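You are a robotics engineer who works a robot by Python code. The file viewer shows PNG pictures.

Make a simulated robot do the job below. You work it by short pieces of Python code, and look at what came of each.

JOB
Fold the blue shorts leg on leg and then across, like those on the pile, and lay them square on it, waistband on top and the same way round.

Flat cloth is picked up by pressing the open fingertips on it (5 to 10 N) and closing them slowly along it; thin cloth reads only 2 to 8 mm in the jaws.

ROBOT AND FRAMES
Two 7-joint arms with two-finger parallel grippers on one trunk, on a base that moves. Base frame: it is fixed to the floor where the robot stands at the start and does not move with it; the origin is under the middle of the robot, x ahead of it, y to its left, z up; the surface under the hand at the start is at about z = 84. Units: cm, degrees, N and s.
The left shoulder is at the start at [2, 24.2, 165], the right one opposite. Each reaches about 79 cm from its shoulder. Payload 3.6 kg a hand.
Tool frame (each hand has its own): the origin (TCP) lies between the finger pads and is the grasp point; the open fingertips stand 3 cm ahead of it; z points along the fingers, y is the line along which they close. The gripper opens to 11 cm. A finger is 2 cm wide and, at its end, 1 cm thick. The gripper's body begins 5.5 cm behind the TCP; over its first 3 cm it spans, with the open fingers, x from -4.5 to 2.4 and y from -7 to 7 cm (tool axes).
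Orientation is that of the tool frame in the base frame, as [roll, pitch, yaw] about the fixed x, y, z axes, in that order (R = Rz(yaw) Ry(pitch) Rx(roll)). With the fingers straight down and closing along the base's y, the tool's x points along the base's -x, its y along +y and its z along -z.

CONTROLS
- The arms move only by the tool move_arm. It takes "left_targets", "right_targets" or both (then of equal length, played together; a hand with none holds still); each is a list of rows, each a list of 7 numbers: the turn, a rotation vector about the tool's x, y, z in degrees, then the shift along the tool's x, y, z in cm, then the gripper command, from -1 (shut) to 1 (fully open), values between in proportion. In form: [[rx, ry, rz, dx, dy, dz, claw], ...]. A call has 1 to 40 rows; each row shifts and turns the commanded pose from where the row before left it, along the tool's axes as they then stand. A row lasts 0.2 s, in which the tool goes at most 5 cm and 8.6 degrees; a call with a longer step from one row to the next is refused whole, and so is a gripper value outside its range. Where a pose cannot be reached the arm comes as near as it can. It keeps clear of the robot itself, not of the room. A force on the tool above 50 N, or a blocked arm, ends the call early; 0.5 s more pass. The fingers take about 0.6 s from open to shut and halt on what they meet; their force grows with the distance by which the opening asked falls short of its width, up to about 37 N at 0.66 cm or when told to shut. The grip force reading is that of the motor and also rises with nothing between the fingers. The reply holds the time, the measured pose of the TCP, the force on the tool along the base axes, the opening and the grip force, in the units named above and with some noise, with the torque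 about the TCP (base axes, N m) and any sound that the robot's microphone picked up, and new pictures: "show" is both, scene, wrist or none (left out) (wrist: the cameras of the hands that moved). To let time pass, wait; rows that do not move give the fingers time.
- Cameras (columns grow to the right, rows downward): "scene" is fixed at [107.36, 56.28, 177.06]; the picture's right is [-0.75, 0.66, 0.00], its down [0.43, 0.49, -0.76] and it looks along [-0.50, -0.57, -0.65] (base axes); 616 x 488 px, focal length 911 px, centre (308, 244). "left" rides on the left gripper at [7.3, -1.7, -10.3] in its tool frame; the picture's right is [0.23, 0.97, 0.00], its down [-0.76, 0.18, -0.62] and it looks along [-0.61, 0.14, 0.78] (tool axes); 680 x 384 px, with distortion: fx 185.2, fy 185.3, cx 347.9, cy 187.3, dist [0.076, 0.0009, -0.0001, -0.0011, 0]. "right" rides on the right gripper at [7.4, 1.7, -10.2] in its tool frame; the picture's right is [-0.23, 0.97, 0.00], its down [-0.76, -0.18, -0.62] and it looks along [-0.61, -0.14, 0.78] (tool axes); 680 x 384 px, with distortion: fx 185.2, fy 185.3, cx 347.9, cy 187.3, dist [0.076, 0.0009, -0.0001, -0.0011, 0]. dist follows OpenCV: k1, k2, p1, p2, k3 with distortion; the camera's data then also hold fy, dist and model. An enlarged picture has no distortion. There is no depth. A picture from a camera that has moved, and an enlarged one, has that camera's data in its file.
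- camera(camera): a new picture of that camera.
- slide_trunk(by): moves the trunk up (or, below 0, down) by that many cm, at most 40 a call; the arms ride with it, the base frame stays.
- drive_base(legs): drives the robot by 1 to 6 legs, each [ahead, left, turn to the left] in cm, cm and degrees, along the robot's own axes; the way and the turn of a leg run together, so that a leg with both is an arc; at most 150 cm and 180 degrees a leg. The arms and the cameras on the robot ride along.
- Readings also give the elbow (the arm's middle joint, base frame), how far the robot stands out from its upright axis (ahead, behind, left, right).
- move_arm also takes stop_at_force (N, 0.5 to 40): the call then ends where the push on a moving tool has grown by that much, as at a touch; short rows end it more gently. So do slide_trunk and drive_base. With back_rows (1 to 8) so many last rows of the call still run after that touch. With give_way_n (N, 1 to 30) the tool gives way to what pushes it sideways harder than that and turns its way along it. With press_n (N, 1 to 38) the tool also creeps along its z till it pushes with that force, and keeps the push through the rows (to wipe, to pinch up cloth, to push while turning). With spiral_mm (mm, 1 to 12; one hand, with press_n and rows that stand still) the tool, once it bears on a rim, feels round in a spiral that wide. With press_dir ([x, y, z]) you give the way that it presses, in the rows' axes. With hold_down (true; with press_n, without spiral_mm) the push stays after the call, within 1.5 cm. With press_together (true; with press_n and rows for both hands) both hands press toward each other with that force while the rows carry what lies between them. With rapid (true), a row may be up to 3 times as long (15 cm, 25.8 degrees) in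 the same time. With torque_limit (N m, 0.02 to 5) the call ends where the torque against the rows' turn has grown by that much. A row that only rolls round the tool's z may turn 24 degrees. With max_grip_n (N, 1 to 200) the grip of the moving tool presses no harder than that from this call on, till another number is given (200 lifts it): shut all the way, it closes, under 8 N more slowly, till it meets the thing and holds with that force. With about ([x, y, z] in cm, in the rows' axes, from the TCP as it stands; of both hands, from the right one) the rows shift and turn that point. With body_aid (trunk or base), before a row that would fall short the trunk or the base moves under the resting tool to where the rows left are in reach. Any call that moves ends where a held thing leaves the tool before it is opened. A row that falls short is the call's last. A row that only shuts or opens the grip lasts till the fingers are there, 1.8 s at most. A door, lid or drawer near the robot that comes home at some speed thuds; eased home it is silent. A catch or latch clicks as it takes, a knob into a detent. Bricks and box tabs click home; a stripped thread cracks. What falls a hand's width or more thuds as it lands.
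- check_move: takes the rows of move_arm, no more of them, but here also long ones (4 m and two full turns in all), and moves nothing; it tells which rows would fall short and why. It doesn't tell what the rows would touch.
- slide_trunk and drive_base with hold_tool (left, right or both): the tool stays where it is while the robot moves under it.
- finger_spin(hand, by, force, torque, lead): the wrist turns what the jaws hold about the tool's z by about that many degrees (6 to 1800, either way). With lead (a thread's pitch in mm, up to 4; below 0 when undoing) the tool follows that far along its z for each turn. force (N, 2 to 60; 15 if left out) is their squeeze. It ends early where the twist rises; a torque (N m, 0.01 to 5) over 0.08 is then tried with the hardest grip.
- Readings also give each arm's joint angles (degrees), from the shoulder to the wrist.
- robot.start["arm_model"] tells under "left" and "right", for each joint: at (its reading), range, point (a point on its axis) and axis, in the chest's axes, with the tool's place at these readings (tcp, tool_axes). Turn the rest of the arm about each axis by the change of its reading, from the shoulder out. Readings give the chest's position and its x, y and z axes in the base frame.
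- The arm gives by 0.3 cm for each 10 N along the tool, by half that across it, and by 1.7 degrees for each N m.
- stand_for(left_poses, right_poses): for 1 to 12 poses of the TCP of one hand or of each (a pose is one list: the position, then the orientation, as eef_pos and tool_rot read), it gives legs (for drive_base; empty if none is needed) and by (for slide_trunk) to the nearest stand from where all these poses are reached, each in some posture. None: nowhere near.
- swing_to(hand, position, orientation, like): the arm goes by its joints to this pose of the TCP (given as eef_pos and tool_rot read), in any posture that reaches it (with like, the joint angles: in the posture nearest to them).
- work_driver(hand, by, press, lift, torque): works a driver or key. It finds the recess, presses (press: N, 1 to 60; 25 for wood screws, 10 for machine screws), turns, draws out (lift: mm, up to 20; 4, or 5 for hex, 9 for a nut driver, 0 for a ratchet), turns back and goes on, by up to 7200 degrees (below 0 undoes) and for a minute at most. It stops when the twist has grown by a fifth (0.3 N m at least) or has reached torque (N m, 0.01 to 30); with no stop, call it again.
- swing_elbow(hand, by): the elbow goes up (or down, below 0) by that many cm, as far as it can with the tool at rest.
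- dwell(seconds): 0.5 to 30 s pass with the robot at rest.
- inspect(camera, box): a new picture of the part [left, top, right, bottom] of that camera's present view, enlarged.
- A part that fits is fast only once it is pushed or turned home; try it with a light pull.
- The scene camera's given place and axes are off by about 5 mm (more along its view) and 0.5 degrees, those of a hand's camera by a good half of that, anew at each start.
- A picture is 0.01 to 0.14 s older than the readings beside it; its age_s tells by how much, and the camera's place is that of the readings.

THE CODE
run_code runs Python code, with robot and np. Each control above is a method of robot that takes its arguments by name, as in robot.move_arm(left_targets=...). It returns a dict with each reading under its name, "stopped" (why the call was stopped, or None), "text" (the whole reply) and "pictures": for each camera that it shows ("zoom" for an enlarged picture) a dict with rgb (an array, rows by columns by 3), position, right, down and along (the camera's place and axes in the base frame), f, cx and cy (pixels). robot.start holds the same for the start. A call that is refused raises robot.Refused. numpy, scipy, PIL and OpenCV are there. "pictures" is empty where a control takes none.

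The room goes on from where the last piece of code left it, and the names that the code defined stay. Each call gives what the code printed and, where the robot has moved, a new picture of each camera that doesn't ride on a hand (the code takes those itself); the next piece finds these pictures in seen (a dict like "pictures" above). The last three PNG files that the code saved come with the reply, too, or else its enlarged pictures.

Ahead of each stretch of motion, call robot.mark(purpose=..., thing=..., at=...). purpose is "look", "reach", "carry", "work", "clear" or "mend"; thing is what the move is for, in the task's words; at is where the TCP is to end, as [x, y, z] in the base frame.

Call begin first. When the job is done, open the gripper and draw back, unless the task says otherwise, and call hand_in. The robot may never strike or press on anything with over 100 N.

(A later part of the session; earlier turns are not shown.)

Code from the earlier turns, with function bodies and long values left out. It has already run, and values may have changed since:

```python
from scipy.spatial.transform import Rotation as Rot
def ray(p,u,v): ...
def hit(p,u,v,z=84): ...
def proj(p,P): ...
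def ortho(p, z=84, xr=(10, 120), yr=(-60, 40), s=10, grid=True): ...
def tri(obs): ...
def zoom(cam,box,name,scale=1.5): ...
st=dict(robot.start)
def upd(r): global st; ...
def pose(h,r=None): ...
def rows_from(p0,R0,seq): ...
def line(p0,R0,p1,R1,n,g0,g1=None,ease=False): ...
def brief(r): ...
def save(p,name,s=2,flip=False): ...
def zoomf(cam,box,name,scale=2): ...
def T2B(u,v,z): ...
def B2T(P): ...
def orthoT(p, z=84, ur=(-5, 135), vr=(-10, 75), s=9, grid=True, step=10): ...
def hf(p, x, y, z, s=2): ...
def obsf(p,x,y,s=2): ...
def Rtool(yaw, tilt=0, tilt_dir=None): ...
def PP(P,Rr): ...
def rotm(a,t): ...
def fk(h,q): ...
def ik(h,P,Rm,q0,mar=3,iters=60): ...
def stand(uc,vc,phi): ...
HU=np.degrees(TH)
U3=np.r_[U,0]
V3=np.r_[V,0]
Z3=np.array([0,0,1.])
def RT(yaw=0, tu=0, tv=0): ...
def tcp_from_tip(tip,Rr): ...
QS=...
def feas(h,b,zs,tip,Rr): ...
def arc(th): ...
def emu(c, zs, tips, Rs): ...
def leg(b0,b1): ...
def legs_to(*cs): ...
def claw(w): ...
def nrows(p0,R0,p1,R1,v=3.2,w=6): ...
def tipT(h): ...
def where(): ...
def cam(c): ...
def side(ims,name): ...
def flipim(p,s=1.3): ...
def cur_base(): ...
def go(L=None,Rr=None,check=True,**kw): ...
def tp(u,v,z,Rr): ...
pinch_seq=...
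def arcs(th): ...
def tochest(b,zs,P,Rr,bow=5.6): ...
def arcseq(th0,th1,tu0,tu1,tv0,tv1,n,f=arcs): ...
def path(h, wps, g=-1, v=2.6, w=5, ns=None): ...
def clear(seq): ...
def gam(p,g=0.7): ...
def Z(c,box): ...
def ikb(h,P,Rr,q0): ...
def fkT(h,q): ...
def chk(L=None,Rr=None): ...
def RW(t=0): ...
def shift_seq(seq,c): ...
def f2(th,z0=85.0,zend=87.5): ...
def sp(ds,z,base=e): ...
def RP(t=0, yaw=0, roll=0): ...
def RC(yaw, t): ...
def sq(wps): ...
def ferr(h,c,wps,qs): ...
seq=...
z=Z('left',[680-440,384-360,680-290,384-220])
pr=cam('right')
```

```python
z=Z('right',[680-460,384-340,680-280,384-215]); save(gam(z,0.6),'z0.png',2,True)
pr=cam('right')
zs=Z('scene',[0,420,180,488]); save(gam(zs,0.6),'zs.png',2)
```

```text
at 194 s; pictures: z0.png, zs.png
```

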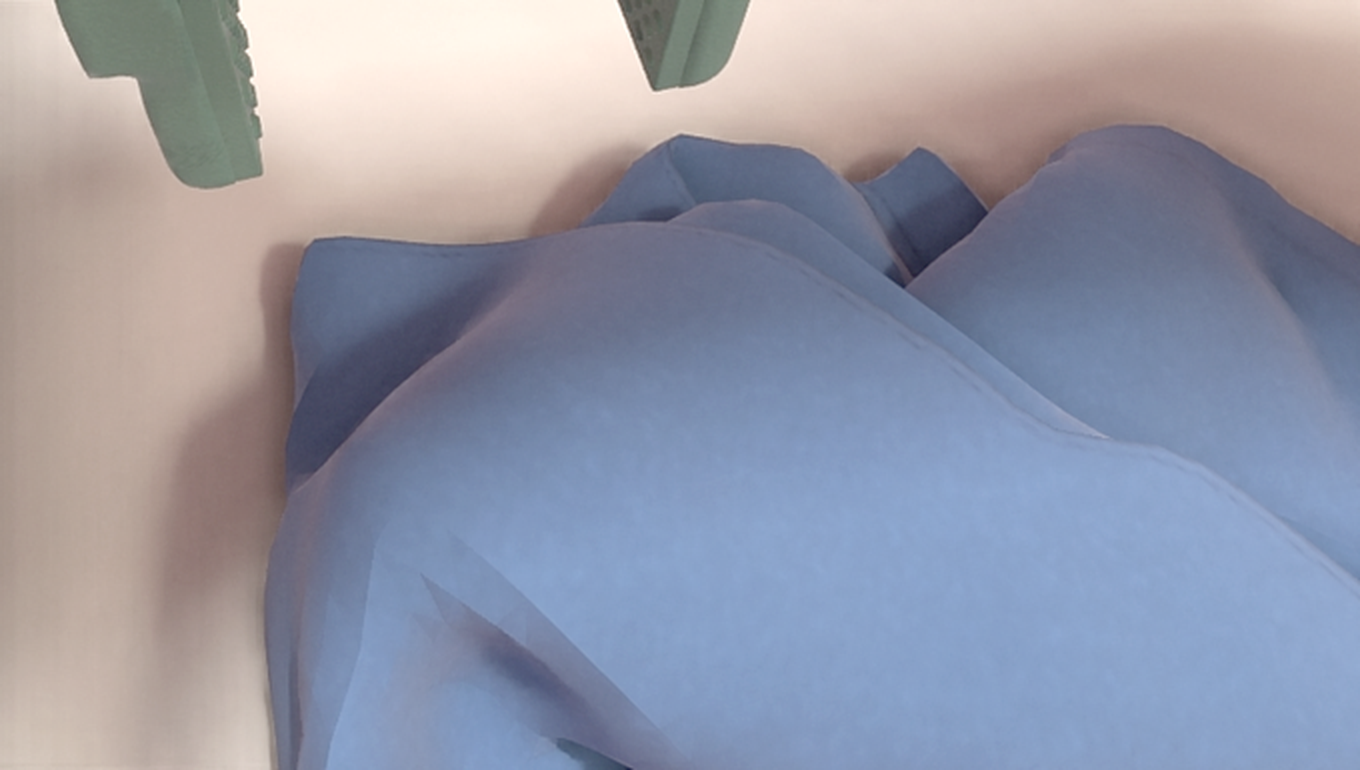

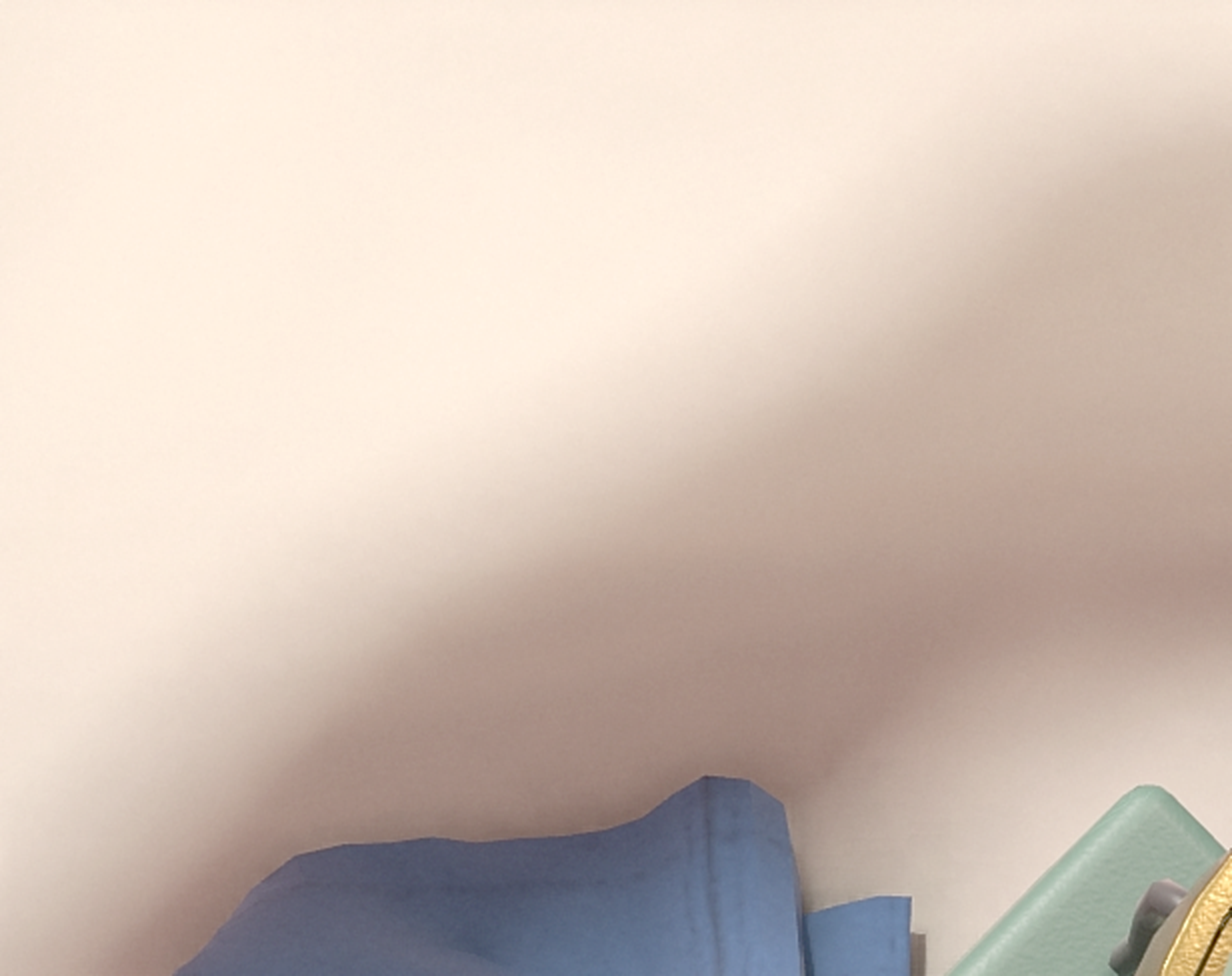

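```python
zr=z
for (x,y) in ((310,240),(290,340),(290,470),(270,600),(680,137),(920,150),(1130,127)):
    print((x,y),[np.round(hf(zr,x,y,zz),1) for zz in (84.6,85.5,87)])
zl=Z('left',[680-440,384-360,680-290,384-220])
for (x,y) in ((215,583),(245,400),(280,300),(390,180),(905,612),(947,460),(937,385)):
    print('L',(x,y),[np.round(hf(zl,x,y,zz),1) for zz in (84.2,85.5,87)])
a=orthoT(gam(cam('right'),0.7),85.3,(42,82),(10,50),s=16,step=5)
b=orthoT(gam(zl,0.7),85.0,(42,82),(10,50),s=16,step=5)
side([a,b],'o.png')
```

```text
(310, 240) [array([70.8, 38.7, 84.6]), array([70.8, 38.3, 85.5]), array([70.8, 37.7, 87. ])]
(290, 340) [array([71.5, 36.6, 84.6]), array([71.5, 36.3, 85.5]), array([71.5, 35.8, 87. ])]
(290, 470) [array([71.9, 34. , 84.6]), array([71.9, 33.8, 85.5]), array([71.8, 33.5, 87. ])]
(270, 600) [array([72.6, 31.8, 84.6]), array([72.6, 31.7, 85.5]), array([72.5, 31.5, 87. ])]
(680, 137) [array([61.5, 39.4, 84.6]), array([61.9, 39. , 85.5]), array([62.4, 38.3, 87. ])]
(920, 150) [array([55.8, 37.8, 84.6]), array([56.4, 37.4, 85.5]), array([57.2, 36.9, 87. ])]
(1130, 127) [array([50.3, 37.2, 84.6]), array([51. , 36.9, 85.5]), array([52.2, 36.4, 87. ])]
L (215, 583) [array([71.5, 15.9, 84.2]), array([71.2, 15. , 85.5]), array([70.8, 14. , 87. ])]
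L (245, 400) [array([73.2, 23.2, 84.2]), array([72.8, 22.1, 85.5]), array([72.4, 20.8, 87. ])]
L (280, 300) [array([73.5, 28.7, 84.2]), array([73.2, 27.4, 85.5]), array([72.7, 26. , 87. ])]
L (390, 180) [array([70.7, 38.4, 84.2]), array([70.4, 36.7, 85.5]), array([70.1, 34.9, 87. ])]
L (905, 612) [array([47.3, 20.3, 84.2]), array([47.8, 19.3, 85.5]), array([48.4, 18.1, 87. ])]
L (947, 460) [array([44.1, 27.4, 84.2]), array([44.7, 26.2, 85.5]), array([45.5, 24.8, 87. ])]
L (937, 385) [array([43.6, 31.5, 84.2]), array([44.2, 30.1, 85.5]), array([45. , 28.6, 87. ])]
at 194 s; pictures: o.png
```

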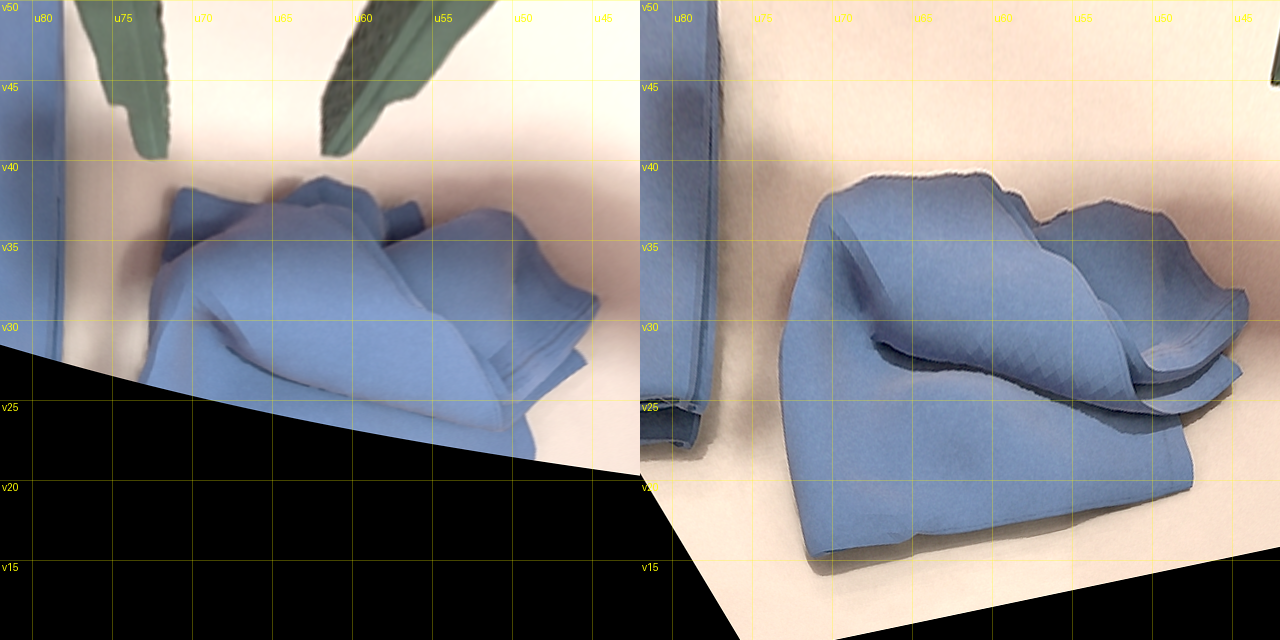

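```python
def RA(al,be,yaw=0):
    # closing axis square to v; al: lean toward +v in the plane of the cloth; be: tilt toward +u about v
    R0=Rtool(HU-90)
    a=Rot.from_rotvec(np.cross(-Z3,V3)*np.radians(al)); b=Rot.from_rotvec(np.cross(-Z3,U3)*np.radians(be))
    return Rot.from_rotvec(Z3*np.radians(yaw))*b*a*R0
d=RA(30,40).apply([0,0,1]); print(d@U3,d@V3,d[2], (RA(0,20).inv()*RC(-90,20)).magnitude())
print(QS)
qL=st['left_joint angles'];qR=st['right_joint angles']
C=(37.5,-14.8,65)
QSL=[qL,[90,20,-60,60,112,-90,70],[80,10,-30,40,60,-60,60]]
QSR=[qR,[100,10,-110,30,130,-50,115]]
for al in (15,20,25,30,35,40):
    w=[((69.5,18.3,85),RA(al,-5)),((69.5,18.3,85),RA(al,10)),((72,22,112),RA(al,20)),((90,27.5,114),RA(al,45)),((100,27.5,113),RA(al,55)),((102,27.5,112),RA(al,55)),((100,27.5,106),RA(al,50)),((92,27.5,97),RA(al,45)),((82.5,27.5,89.5),RA(al,35)),((82.5,27.5,89.5),RA(al,50))]
    print('L',al,ferr('left',C,w,QSL))
for al in (0,5,10,15,20):
    w=[((69.5,37.5,85),RA(al,-9)),((72,41,112),RA(al,20)),((90,46,114),RA(al,45)),((100,46,113),RA(al,60)),((102,46,112),RA(al,62)),((100,46,106),RA(al,55)),((92,46,97),RA(al,45)),((82.5,46,89.5),RA(al,35)),((82.5,46,89.5),RA(al,50))]
    print('R',al,ferr('right',C,w,QSR))
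```

```text
0.5566703992264194 0.49999999999999994 -0.6634139481689385 1.2761718180646587e-16
{'left': [[85, -5, -94, 84, 109, -84, 70], [90, 0, -80, 40, 100, -60, 60], [60, -10, -60, 40, 60, -80, 40]], 'right': [[60, 20, -40, 40, 80, -100, 90], [74, 81, -50, 106, 149, -126, 80], [94, 26, -53, 30, 90, -80, 97]]}
L 15 [np.float64(0.0), np.float64(0.0), np.float64(0.0), np.float64(3.5), np.float64(4.0), np.float64(4.4), np.float64(4.4), np.float64(4.6), np.float64(5.4), np.float64(6.9)]
L 20 [np.float64(0.0), np.float64(0.0), np.float64(0.0), np.float64(1.1), np.float64(2.4), np.float64(3.0), np.float64(2.9), np.float64(2.9), np.float64(3.9), np.float64(5.3)]
L 25 [np.float64(0.0), np.float64(0.0), np.float64(0.0), np.float64(0.0), np.float64(1.3), np.float64(2.0), np.float64(1.9), np.float64(1.0), np.float64(1.2), np.float64(3.4)]
L 30 [np.float64(0.0), np.float64(0.0), np.float64(0.0), np.float64(0.0), np.float64(0.2), np.float64(1.0), np.float64(0.9), np.float64(0.0), np.float64(0.0), np.float64(0.6)]
L 35 [np.float64(0.0), np.float64(0.0), np.float64(0.0), np.float64(0.0), np.float64(0.0), np.float64(0.1), np.float64(0.0), np.float64(0.0), np.float64(0.0), np.float64(0.0)]
L 40 [np.float64(0.0), np.float64(0.0), np.float64(0.0), np.float64(0.0), np.float64(0.0), np.float64(0.0), np.float64(0.0), np.float64(0.0), np.float64(0.0), np.float64(0.0)]
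R 0 [np.float64(0.0), np.float64(0.0), np.float64(0.0), np.float64(0.5), np.float64(1.7), np.float64(1.5), np.float64(0.0), np.float64(0.0), np.float64(0.0)]
R 5 [np.float64(0.0), np.float64(0.0), np.float64(0.0), np.float64(0.0), np.float64(0.8), np.float64(0.6), np.float64(0.0), np.float64(0.0), np.float64(0.0)]
R 10 [np.float64(0.0), np.float64(0.0), np.float64(0.0), np.float64(0.0), np.float64(0.1), np.float64(0.0), np.float64(0.0), np.float64(0.0), np.float64(0.0)]
R 15 [np.float64(0.0), np.float64(0.0), np.float64(0.0), np.float64(0.0), np.float64(0.0), np.float64(0.0), np.float64(0.0), np.float64(0.0), np.float64(0.0)]
R 20 [np.float64(0.0), np.float64(0.0), np.float64(0.0), np.float64(0.0), np.float64(0.0), np.float64(0.0), np.float64(0.0), np.float64(0.0), np.float64(0.0)]
at 194 s; pictures: none, as the robot has not moved
```

```python
robot.mark(purpose='reach',thing='blue shorts',at=list(map(float,tp(69.5,18.5,85.3,RA(28,-5)))))
lg=legs_to((37.3,-14.9,65)); print(lg)
r=upd(robot.drive_base(legs=lg,hold_tool='both')); brief(r); where(); print(r['text'][:400])
```

```text
[[5.583424053543107, 1.9523235151168292, 9.851255372006388]]
t 196.5 stopped None
left [91.57, 22.62, 116.59] [-179.5, 30.1, 103.9] F [-1.9, 1.4, 0.5] gap 10.99 gf 0.0 elb [101.29, 56.8, 124.0] q [91.8, 15.6, -69.6, 128.0, 110.7, -102.9, 75.1]
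right [105.72, -6.43, 100.77] [-178.0, -0.3, 106.4] F [0.2, -0.2, 0.0] gap 4.77 gf 0.1 elb [81.12, -17.3, 129.01] q [109.7, 49.6, -120.4, 91.8, 124.8, -85.9, 128.0]
base [60.9, 32.73, -8.4] chest [64.51, 31.99, 125.12] [0.9844, -0.1472, -0.0965] [-36.5, 39.8] [56.0, 31.0, 37.0, 54.0]
stand [ 37.27 -14.9 ] phi 65.1 tips [ 63.67   4.71 113.99] [69.02 35.06 97.77]
time: 196.5
left_eef_pos: [91.57, 22.62, 116.59]
left_tool_rot: [-179.5, 30.1, 103.9]
left_contact_force: [-1.9, 1.4, 0.5]
left_moment: [-0.14, -0.22, 0.11]
left_finger_gap: 10.99
left_finger_force: 0.0
left_joint angles: [91.8, 15.6, -69.6, 128.0, 110.7, -102.9, 75.1]
left_elbow: [101.29, 56.8, 124.0]
right_eef_pos: [105.72, -6.43, 100.77]
right_tool_rot: [-178.0, -0.3, 106.4]
right_contact_force
at 197 s; pictures: scene
```

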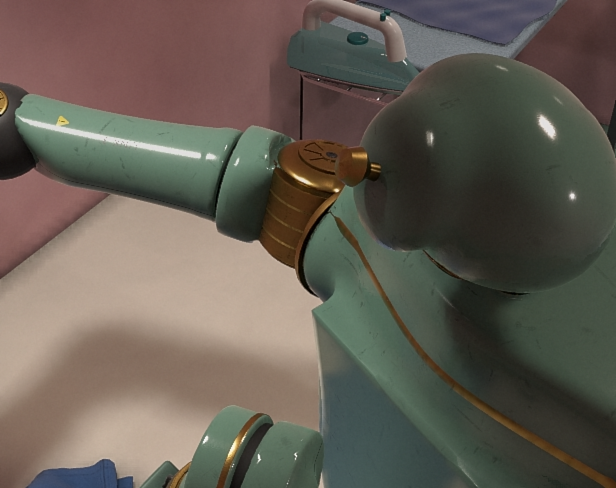

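```python
RL=RA(28,-5)
seq=path('left',[((69,15,99),RL,claw(5.5)),((70.9,19.3,90.5),RL,claw(4.8))],g=1,v=2.8)
print(len(seq),clear(seq))
r=go(seq,None); where(); brief(r)
pl=cam('left'); save(gam(pl,0.7),'l0.png',2,True)
a=orthoT(gam(pl,0.7),85.3,(55,82),(10,37),s=24,step=2)
a.save('o.png')
```

```text
11 96.2
stopped None
stand [ 37.25 -14.89] phi 65.1 tips [70.89 19.29 90.43] [69.02 35.06 97.78]
t 199.2 stopped None
left [102.79, 10.62, 93.07] [-174.2, 27.7, 108.8] F [-1.7, 1.2, 0.2] gap 4.81 gf 0.0 elb [95.69, 47.9, 108.79] q [62.9, -1.9, -76.6, 78.0, 78.0, -79.5, 32.6]
right [105.71, -6.43, 100.78] [-178.0, -0.3, 106.4] F [-0.1, -0.3, -0.1] gap 4.77 gf 0.1 elb [81.12, -17.3, 129.01] q [109.8, 49.6, -120.4, 91.8, 124.9, -86.0, 128.0]
base [60.9, 32.73, -8.4] chest [64.49, 31.98, 125.1] [0.9844, -0.1472, -0.0964] [-36.5, 39.8] [56.0, 31.0, 30.0, 54.0]
at 199 s; pictures: scene, l0.png, o.png
```

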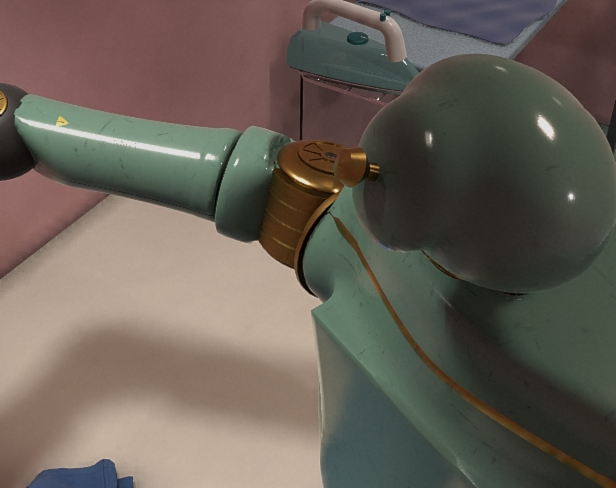

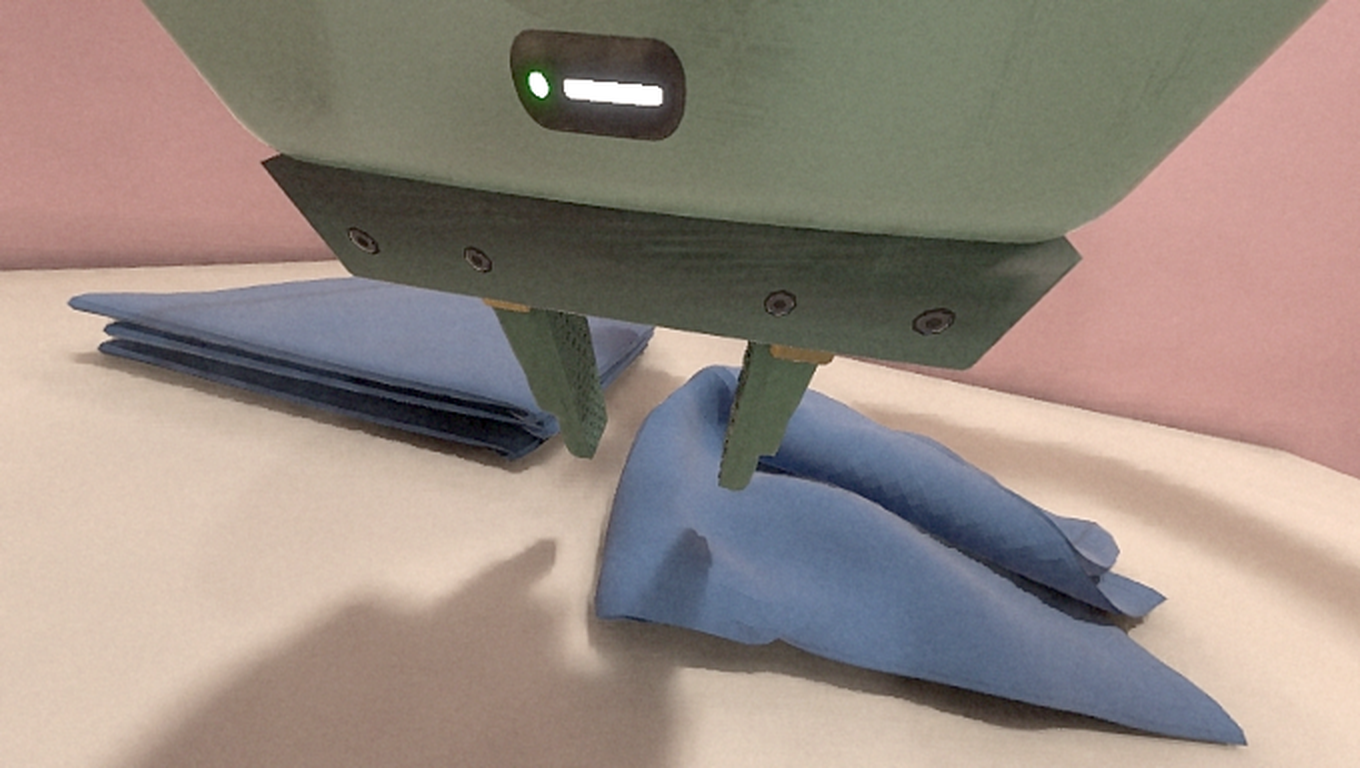

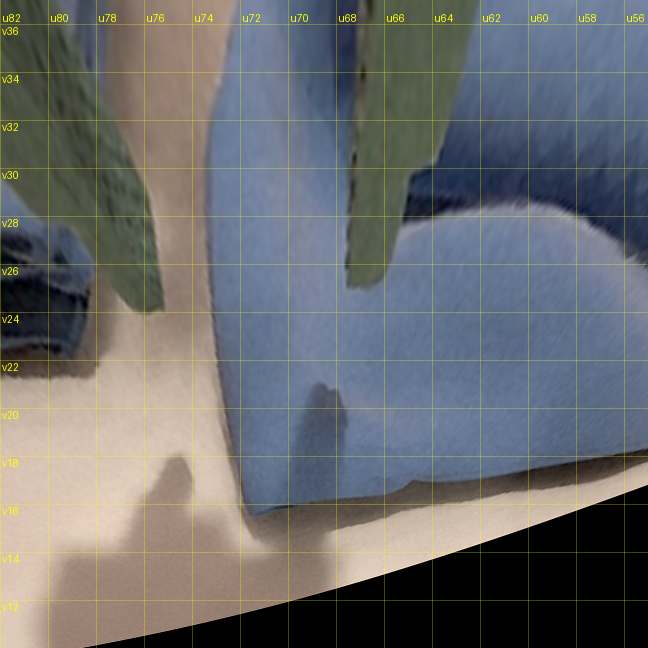

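```python
P,e=tri([obsf(zl,215,583),obsf(pl,598,617)]); print(B2T(P),e)
seq=path('left',[((71.1,19.5,85.7),RL,claw(4.8))],g=claw(4.8),v=1.3)
r=go(seq,None); print(tipT('left'),r['left_contact_force'])
seq=pinch_seq('left',4.8,-2.0*U3,nwait=6,nclose=10,nend=4)
r=go(seq,None,check=False,press_n=7,press_dir=list(map(float,RL.inv().apply([0,0,-1]))))
where(); brief(r)
pl=cam('left'); save(gam(pl,0.7),'l0.png',2,True)
pr=cam('right'); save(gam(pr,0.7),'r0.png',2,True)
```

```text
[71.78 16.72 83.19] [0.18, 0.18]
stopped None
[71.04 19.53 85.73] [-1.6, 1.6, 0.2]
stopped None
stand [ 37.24 -14.92] phi 65.1 tips [69.17 19.52 85.38] [68.99 35.02 97.8 ]
t 204.4 stopped None
left [101.16, 9.94, 88.01] [-174.6, 28.4, 109.3] F [-0.2, 2.4, 6.8] gap 0.78 gf 27.4 elb [93.7, 47.31, 106.2] q [57.3, -3.5, -79.0, 74.2, 70.0, -72.8, 30.3]
right [105.68, -6.4, 100.8] [-178.0, -0.3, 106.4] F [0.1, -0.3, -0.2] gap 4.77 gf 0.1 elb [81.12, -17.3, 129.01] q [109.8, 49.6, -120.4, 91.7, 124.9, -86.0, 128.0]
base [60.9, 32.73, -8.4] chest [64.46, 32.01, 125.1] [0.9844, -0.1472, -0.0961] [-36.5, 39.8] [56.0, 31.0, 30.0, 54.0]
at 204 s; pictures: scene, l0.png, r0.png
```

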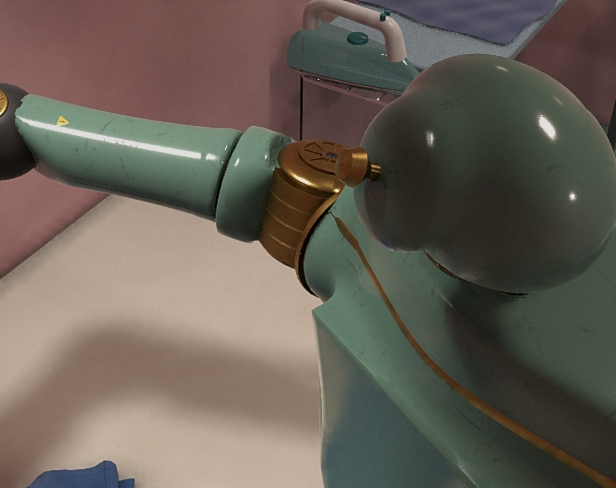

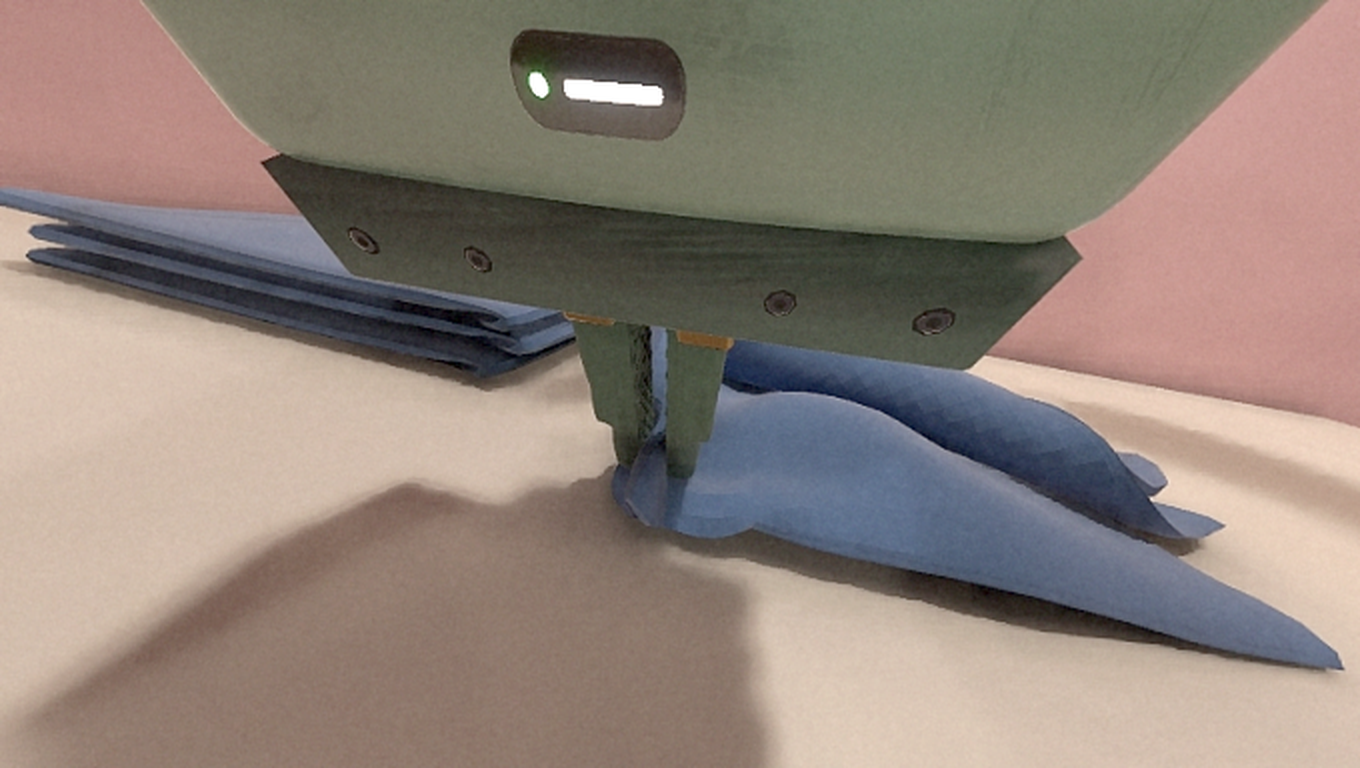

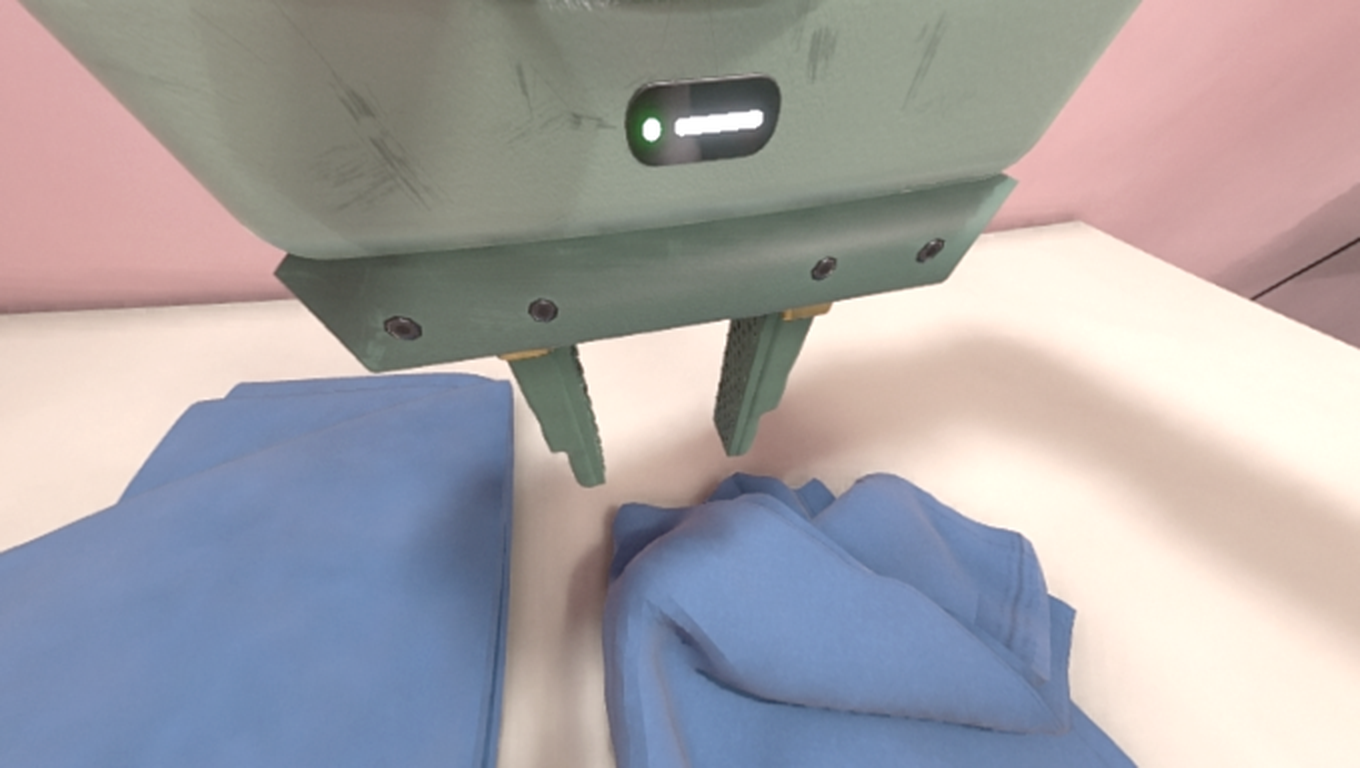

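```python
robot.mark(purpose='reach',thing='blue shorts',at=list(map(float,tp(72,37,85.4,RA(0,-9)))))
seq=path('right',[((72.0,37.6,91.5),RA(0,-9),claw(4.8))],g=claw(4.8),v=2)
r=go(None,seq); where()
pr=cam('right'); save(gam(pr,0.7),'r0.png',2,True)
zr=Z('right',[680-420,384-350,680-270,384-200]); save(gam(zr,0.6),'z0.png',2,True)
z=Z('left',[680-380,384-290,680-280,384-190]); save(gam(z,0.6),'z1.png',1.5,True)
```

```text
stopped None
stand [ 37.24 -14.91] phi 65.1 tips [69.13 19.5  85.37] [71.95 37.61 91.49]
at 206 s; pictures: scene, r0.png, z0.png, z1.png
```

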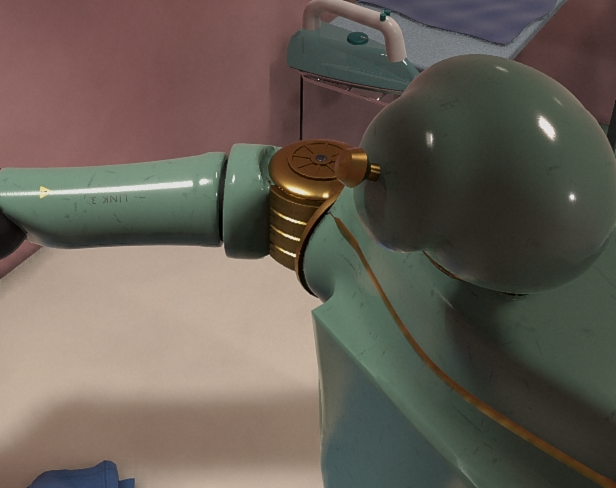

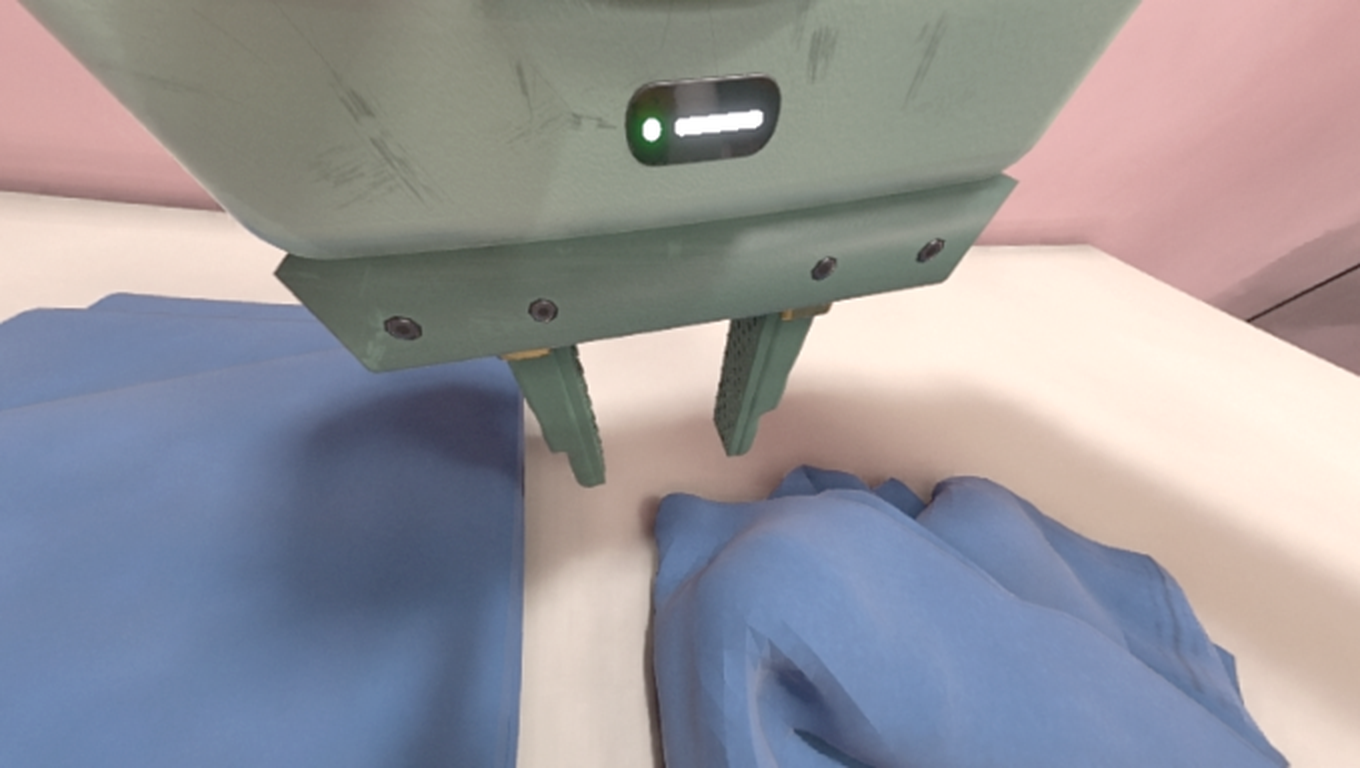

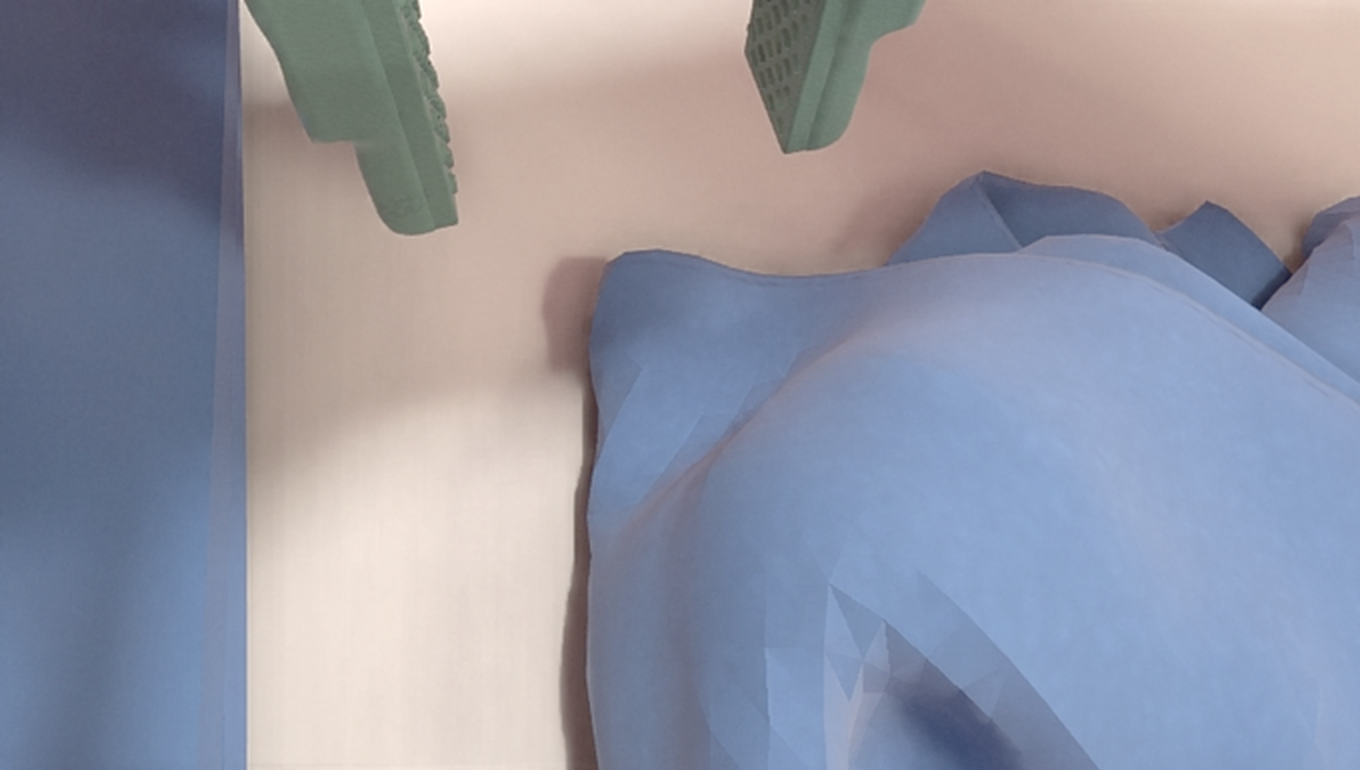

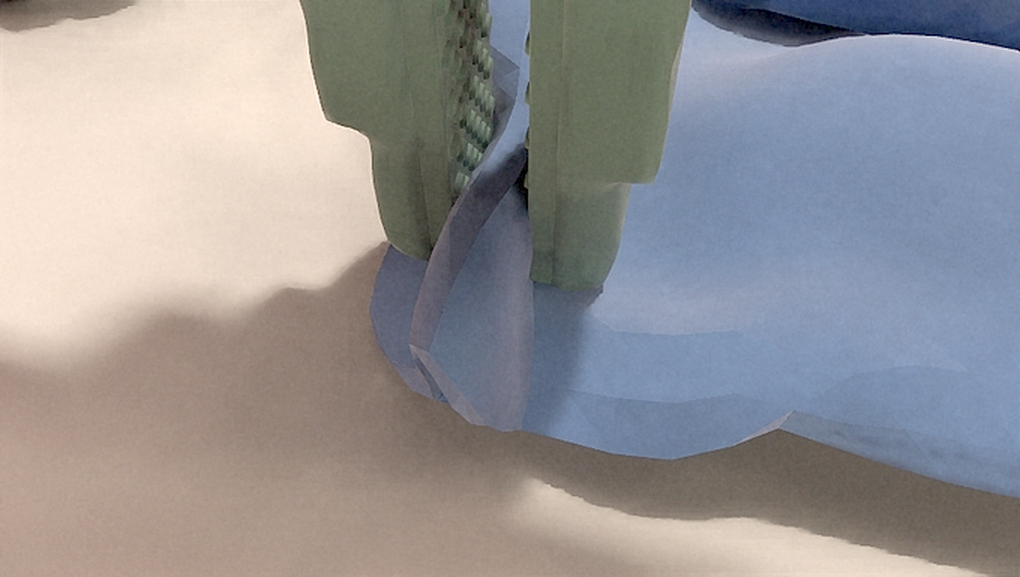

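```python
for (x,y) in ((615,260),(592,350),(590,520),(590,680),(780,277),(880,268),(850,320),(700,460)):
    print((x,y),[np.round(hf(zr,x,y,zz),1) for zz in (84.6,85.5,87,89)])
a=orthoT(gam(zr,0.7),85.5,(60,80),(28,44),s=40,step=2); a.save('o.png')
```

```text
(615, 260) [array([70.5, 38.6, 84.6]), array([70.8, 38.2, 85.5]), array([71.1, 37.6, 87. ]), array([71.7, 36.7, 89. ])]
(592, 350) [array([71.4, 36.8, 84.6]), array([71.6, 36.5, 85.5]), array([71.9, 36. , 87. ]), array([72.4, 35.4, 89. ])]
(590, 520) [array([72.1, 33.9, 84.6]), array([72.3, 33.7, 85.5]), array([72.6, 33.4, 87. ]), array([72.9, 33.1, 89. ])]
(590, 680) [array([72.6, 31.5, 84.6]), array([72.8, 31.5, 85.5]), array([73. , 31.4, 87. ]), array([73.3, 31.3, 89. ])]
(780, 277) [array([67. , 37.6, 84.6]), array([67.4, 37.3, 85.5]), array([68.1, 36.7, 87. ]), array([69., 36., 89.])]
(880, 268) [array([64.7, 37.4, 84.6]), array([65.2, 37.1, 85.5]), array([66. , 36.6, 87. ]), array([67.1, 35.9, 89. ])]
(850, 320) [array([65.8, 36.5, 84.6]), array([66.3, 36.2, 85.5]), array([67. , 35.7, 87. ]), array([68. , 35.1, 89. ])]
(700, 460) [array([69.8, 34.4, 84.6]), array([70.1, 34.2, 85.5]), array([70.6, 33.9, 87. ]), array([71.1, 33.5, 89. ])]
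at 206 s; pictures: o.png
```

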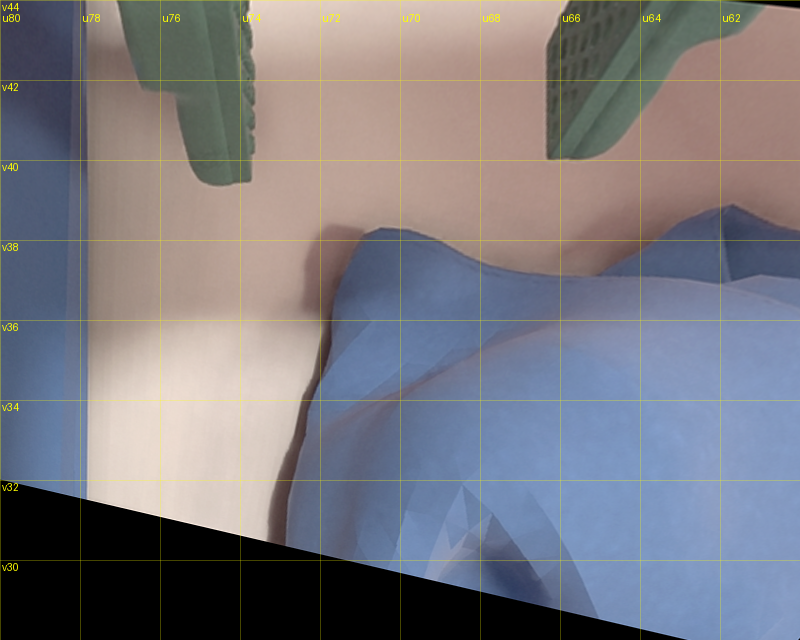

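```python
RP=RA(0,-9)
seq=path('right',[((72.6,36.5,85.6),RP,claw(4.8))],g=claw(4.8),v=1.5)
r=go(None,seq); print(tipT('right'),r['right_contact_force'])
p,Q=pose('right')
r=go(None,[(p,Q,claw(4.8))]*4,check=False,press_n=6,press_dir=list(map(float,RP.inv().apply([0,0,-1]))),hold_down=True)
print(tipT('right'),r['right_contact_force'])
robot.mark(purpose='mend',thing='blue shorts',at=list(map(float,tp(69.3,15.8,86.3,RL))))
seq=path('left',[((69.2,19.2,86.3),RL),((69.3,16.0,86.3),RL)],g=-1,ns=[2,5])
r=go(seq,None); where(); brief(r)
pr=cam('right'); save(gam(pr,0.7),'r0.png',2,True)
pl=cam('left'); save(gam(pl,0.7),'l0.png',2,True)
```

```text
stopped None
[72.62 36.51 85.62] [-0.2, -0.2, -0.4]
stopped None
[72.63 36.55 84.79] [-0.3, 0.0, 0.3]
stopped None
stand [ 37.22 -14.91] phi 65.1 tips [69.3  16.05 86.07] [72.65 36.56 84.76]
t 210.8 stopped None
left [100.36, 13.27, 88.72] [-174.0, 27.4, 109.1] F [-2.4, 1.0, 0.7] gap 0.78 gf 26.4 elb [94.38, 50.69, 105.89] q [57.0, 2.8, -79.0, 83.6, 72.1, -76.5, 33.6]
right [109.95, -6.73, 87.73] [-171.3, 0.0, 106.3] F [-2.8, -0.1, 5.1] gap 4.74 gf 0.0 elb [87.79, -10.61, 120.31] q [88.8, 32.4, -117.8, 59.7, 125.2, -81.6, 114.1]
base [60.9, 32.73, -8.4] chest [64.43, 32.0, 125.12] [0.9845, -0.1472, -0.0957] [-36.5, 39.9] [63.0, 31.0, 30.0, 46.0]
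at 211 s; pictures: scene, r0.png, l0.png
```

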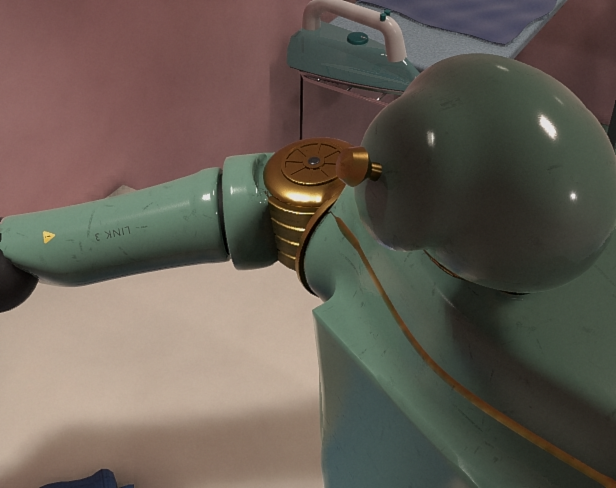

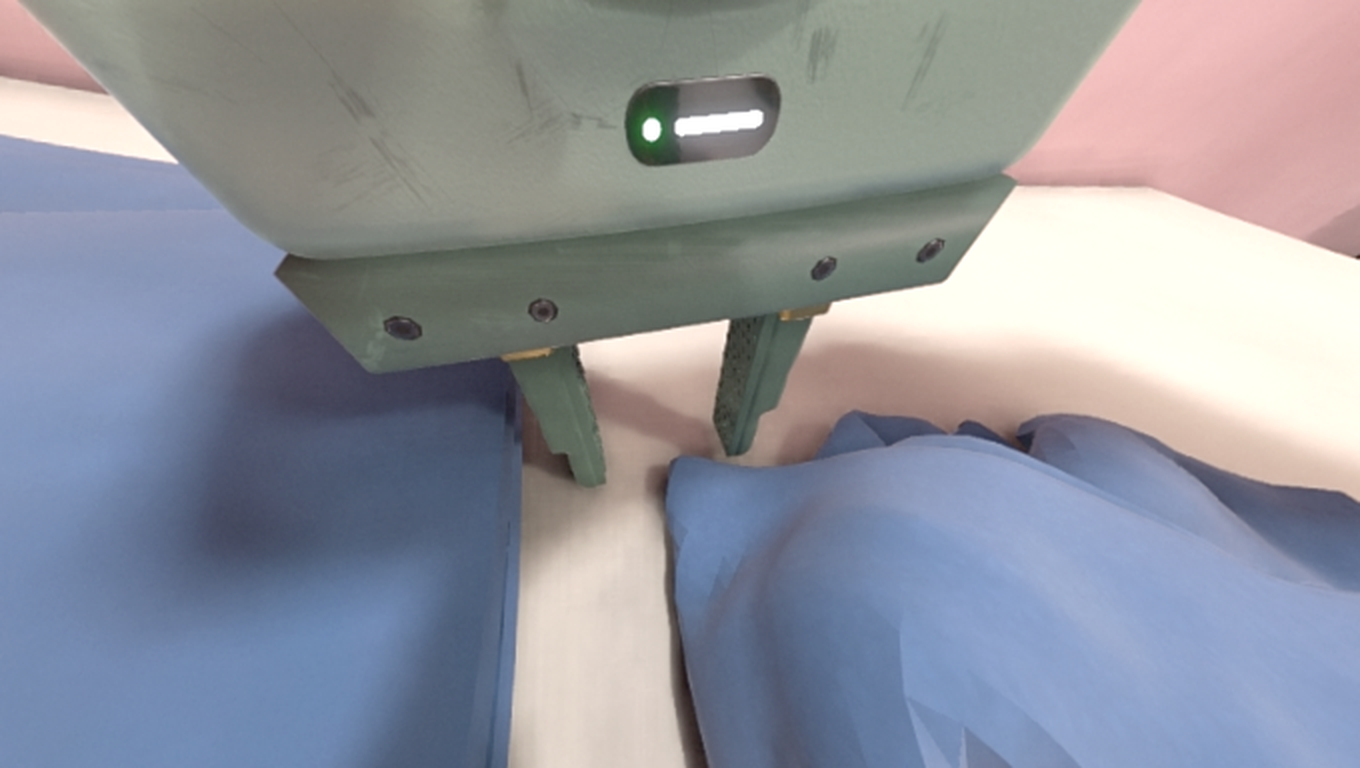

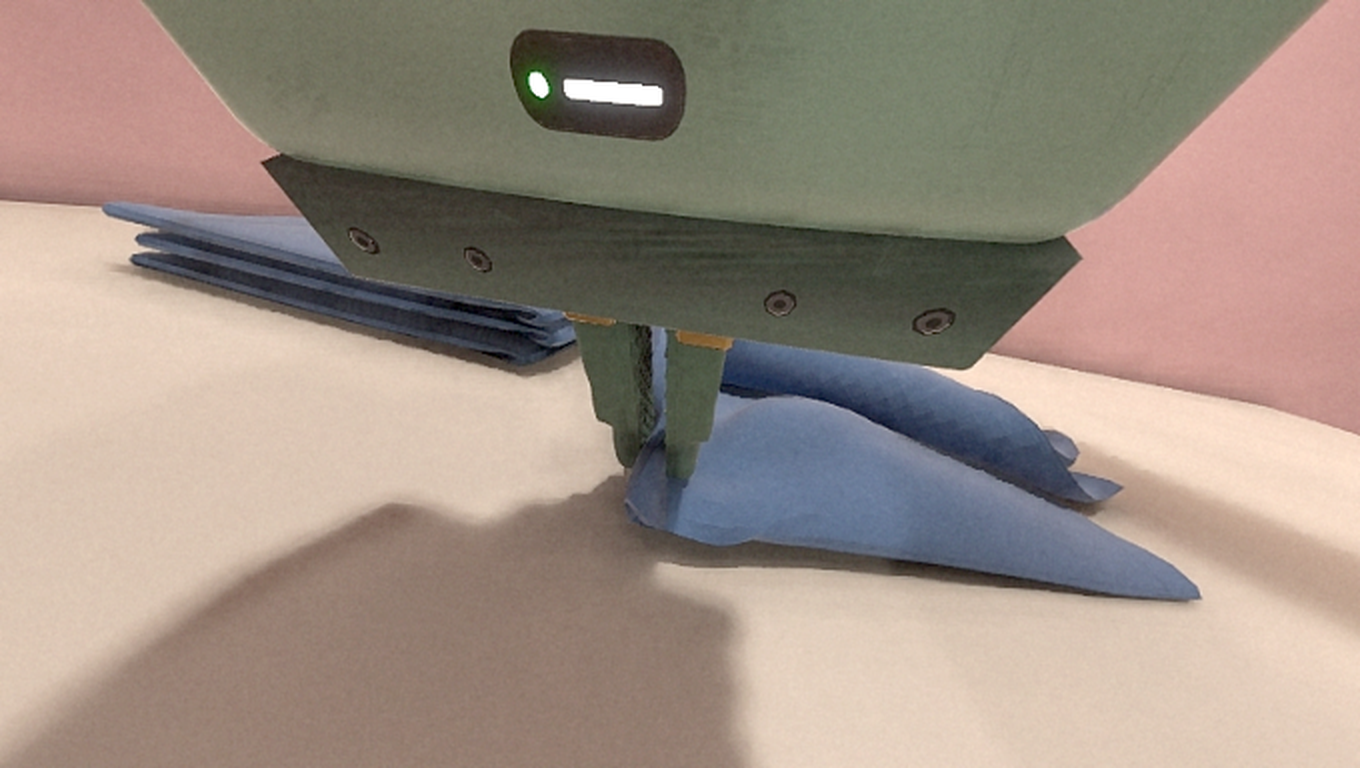

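```python
zr=Z('right',[680-460,384-384,680-270,384-190]); save(gam(zr,0.8),'z0.png',2,True)
pr=cam('right')
for (x,y) in ((678,459),(668,510),(680,600),(695,700),(760,467),(820,458),(800,510),(740,570),(900,620),(965,730)):
    print((x,y),[np.round(hf(pr,x,y,zz),1) for zz in (84.6,85.5,87,89)])
a=orthoT(gam(pr,0.8),85.5,(58,80),(24,42),s=40,step=2); a.save('o.png')
```

```text
(678, 459) [array([72.1, 36.2, 84.6]), array([72.4, 35.7, 85.5]), array([72.9, 34.9, 87. ]), array([73.5, 33.8, 89. ])]
(668, 510) [array([73. , 34.2, 84.6]), array([73.2, 33.9, 85.5]), array([73.6, 33.3, 87. ]), array([74.1, 32.5, 89. ])]
(680, 600) [array([73.3, 31.4, 84.6]), array([73.5, 31.2, 85.5]), array([73.9, 31. , 87. ]), array([74.3, 30.6, 89. ])]
(695, 700) [array([73.5, 29.1, 84.6]), array([73.7, 29.1, 85.5]), array([74. , 29.1, 87. ]), array([74.5, 29.1, 89. ])]
(760, 467) [array([68.7, 35.3, 84.6]), array([69.3, 34.9, 85.5]), array([70.1, 34.2, 87. ]), array([71.3, 33.3, 89. ])]
(820, 458) [array([65.9, 35.4, 84.6]), array([66.6, 35. , 85.5]), array([67.8, 34.2, 87. ]), array([69.4, 33.3, 89. ])]
(800, 510) [array([67.9, 33.4, 84.6]), array([68.5, 33.1, 85.5]), array([69.5, 32.6, 87. ]), array([70.8, 32. , 89. ])]
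(740, 570) [array([71.1, 31.8, 84.6]), array([71.4, 31.6, 85.5]), array([72. , 31.3, 87. ]), array([72.8, 30.9, 89. ])]
(900, 620) [array([66.4, 29.5, 84.6]), array([67.1, 29.5, 85.5]), array([68.2, 29.5, 87. ]), array([69.8, 29.4, 89. ])]
(965, 730) [array([66.3, 27.1, 84.6]), array([67. , 27.2, 85.5]), array([68.2, 27.5, 87. ]), array([69.7, 27.8, 89. ])]
at 214 s; pictures: z0.png, o.png
```

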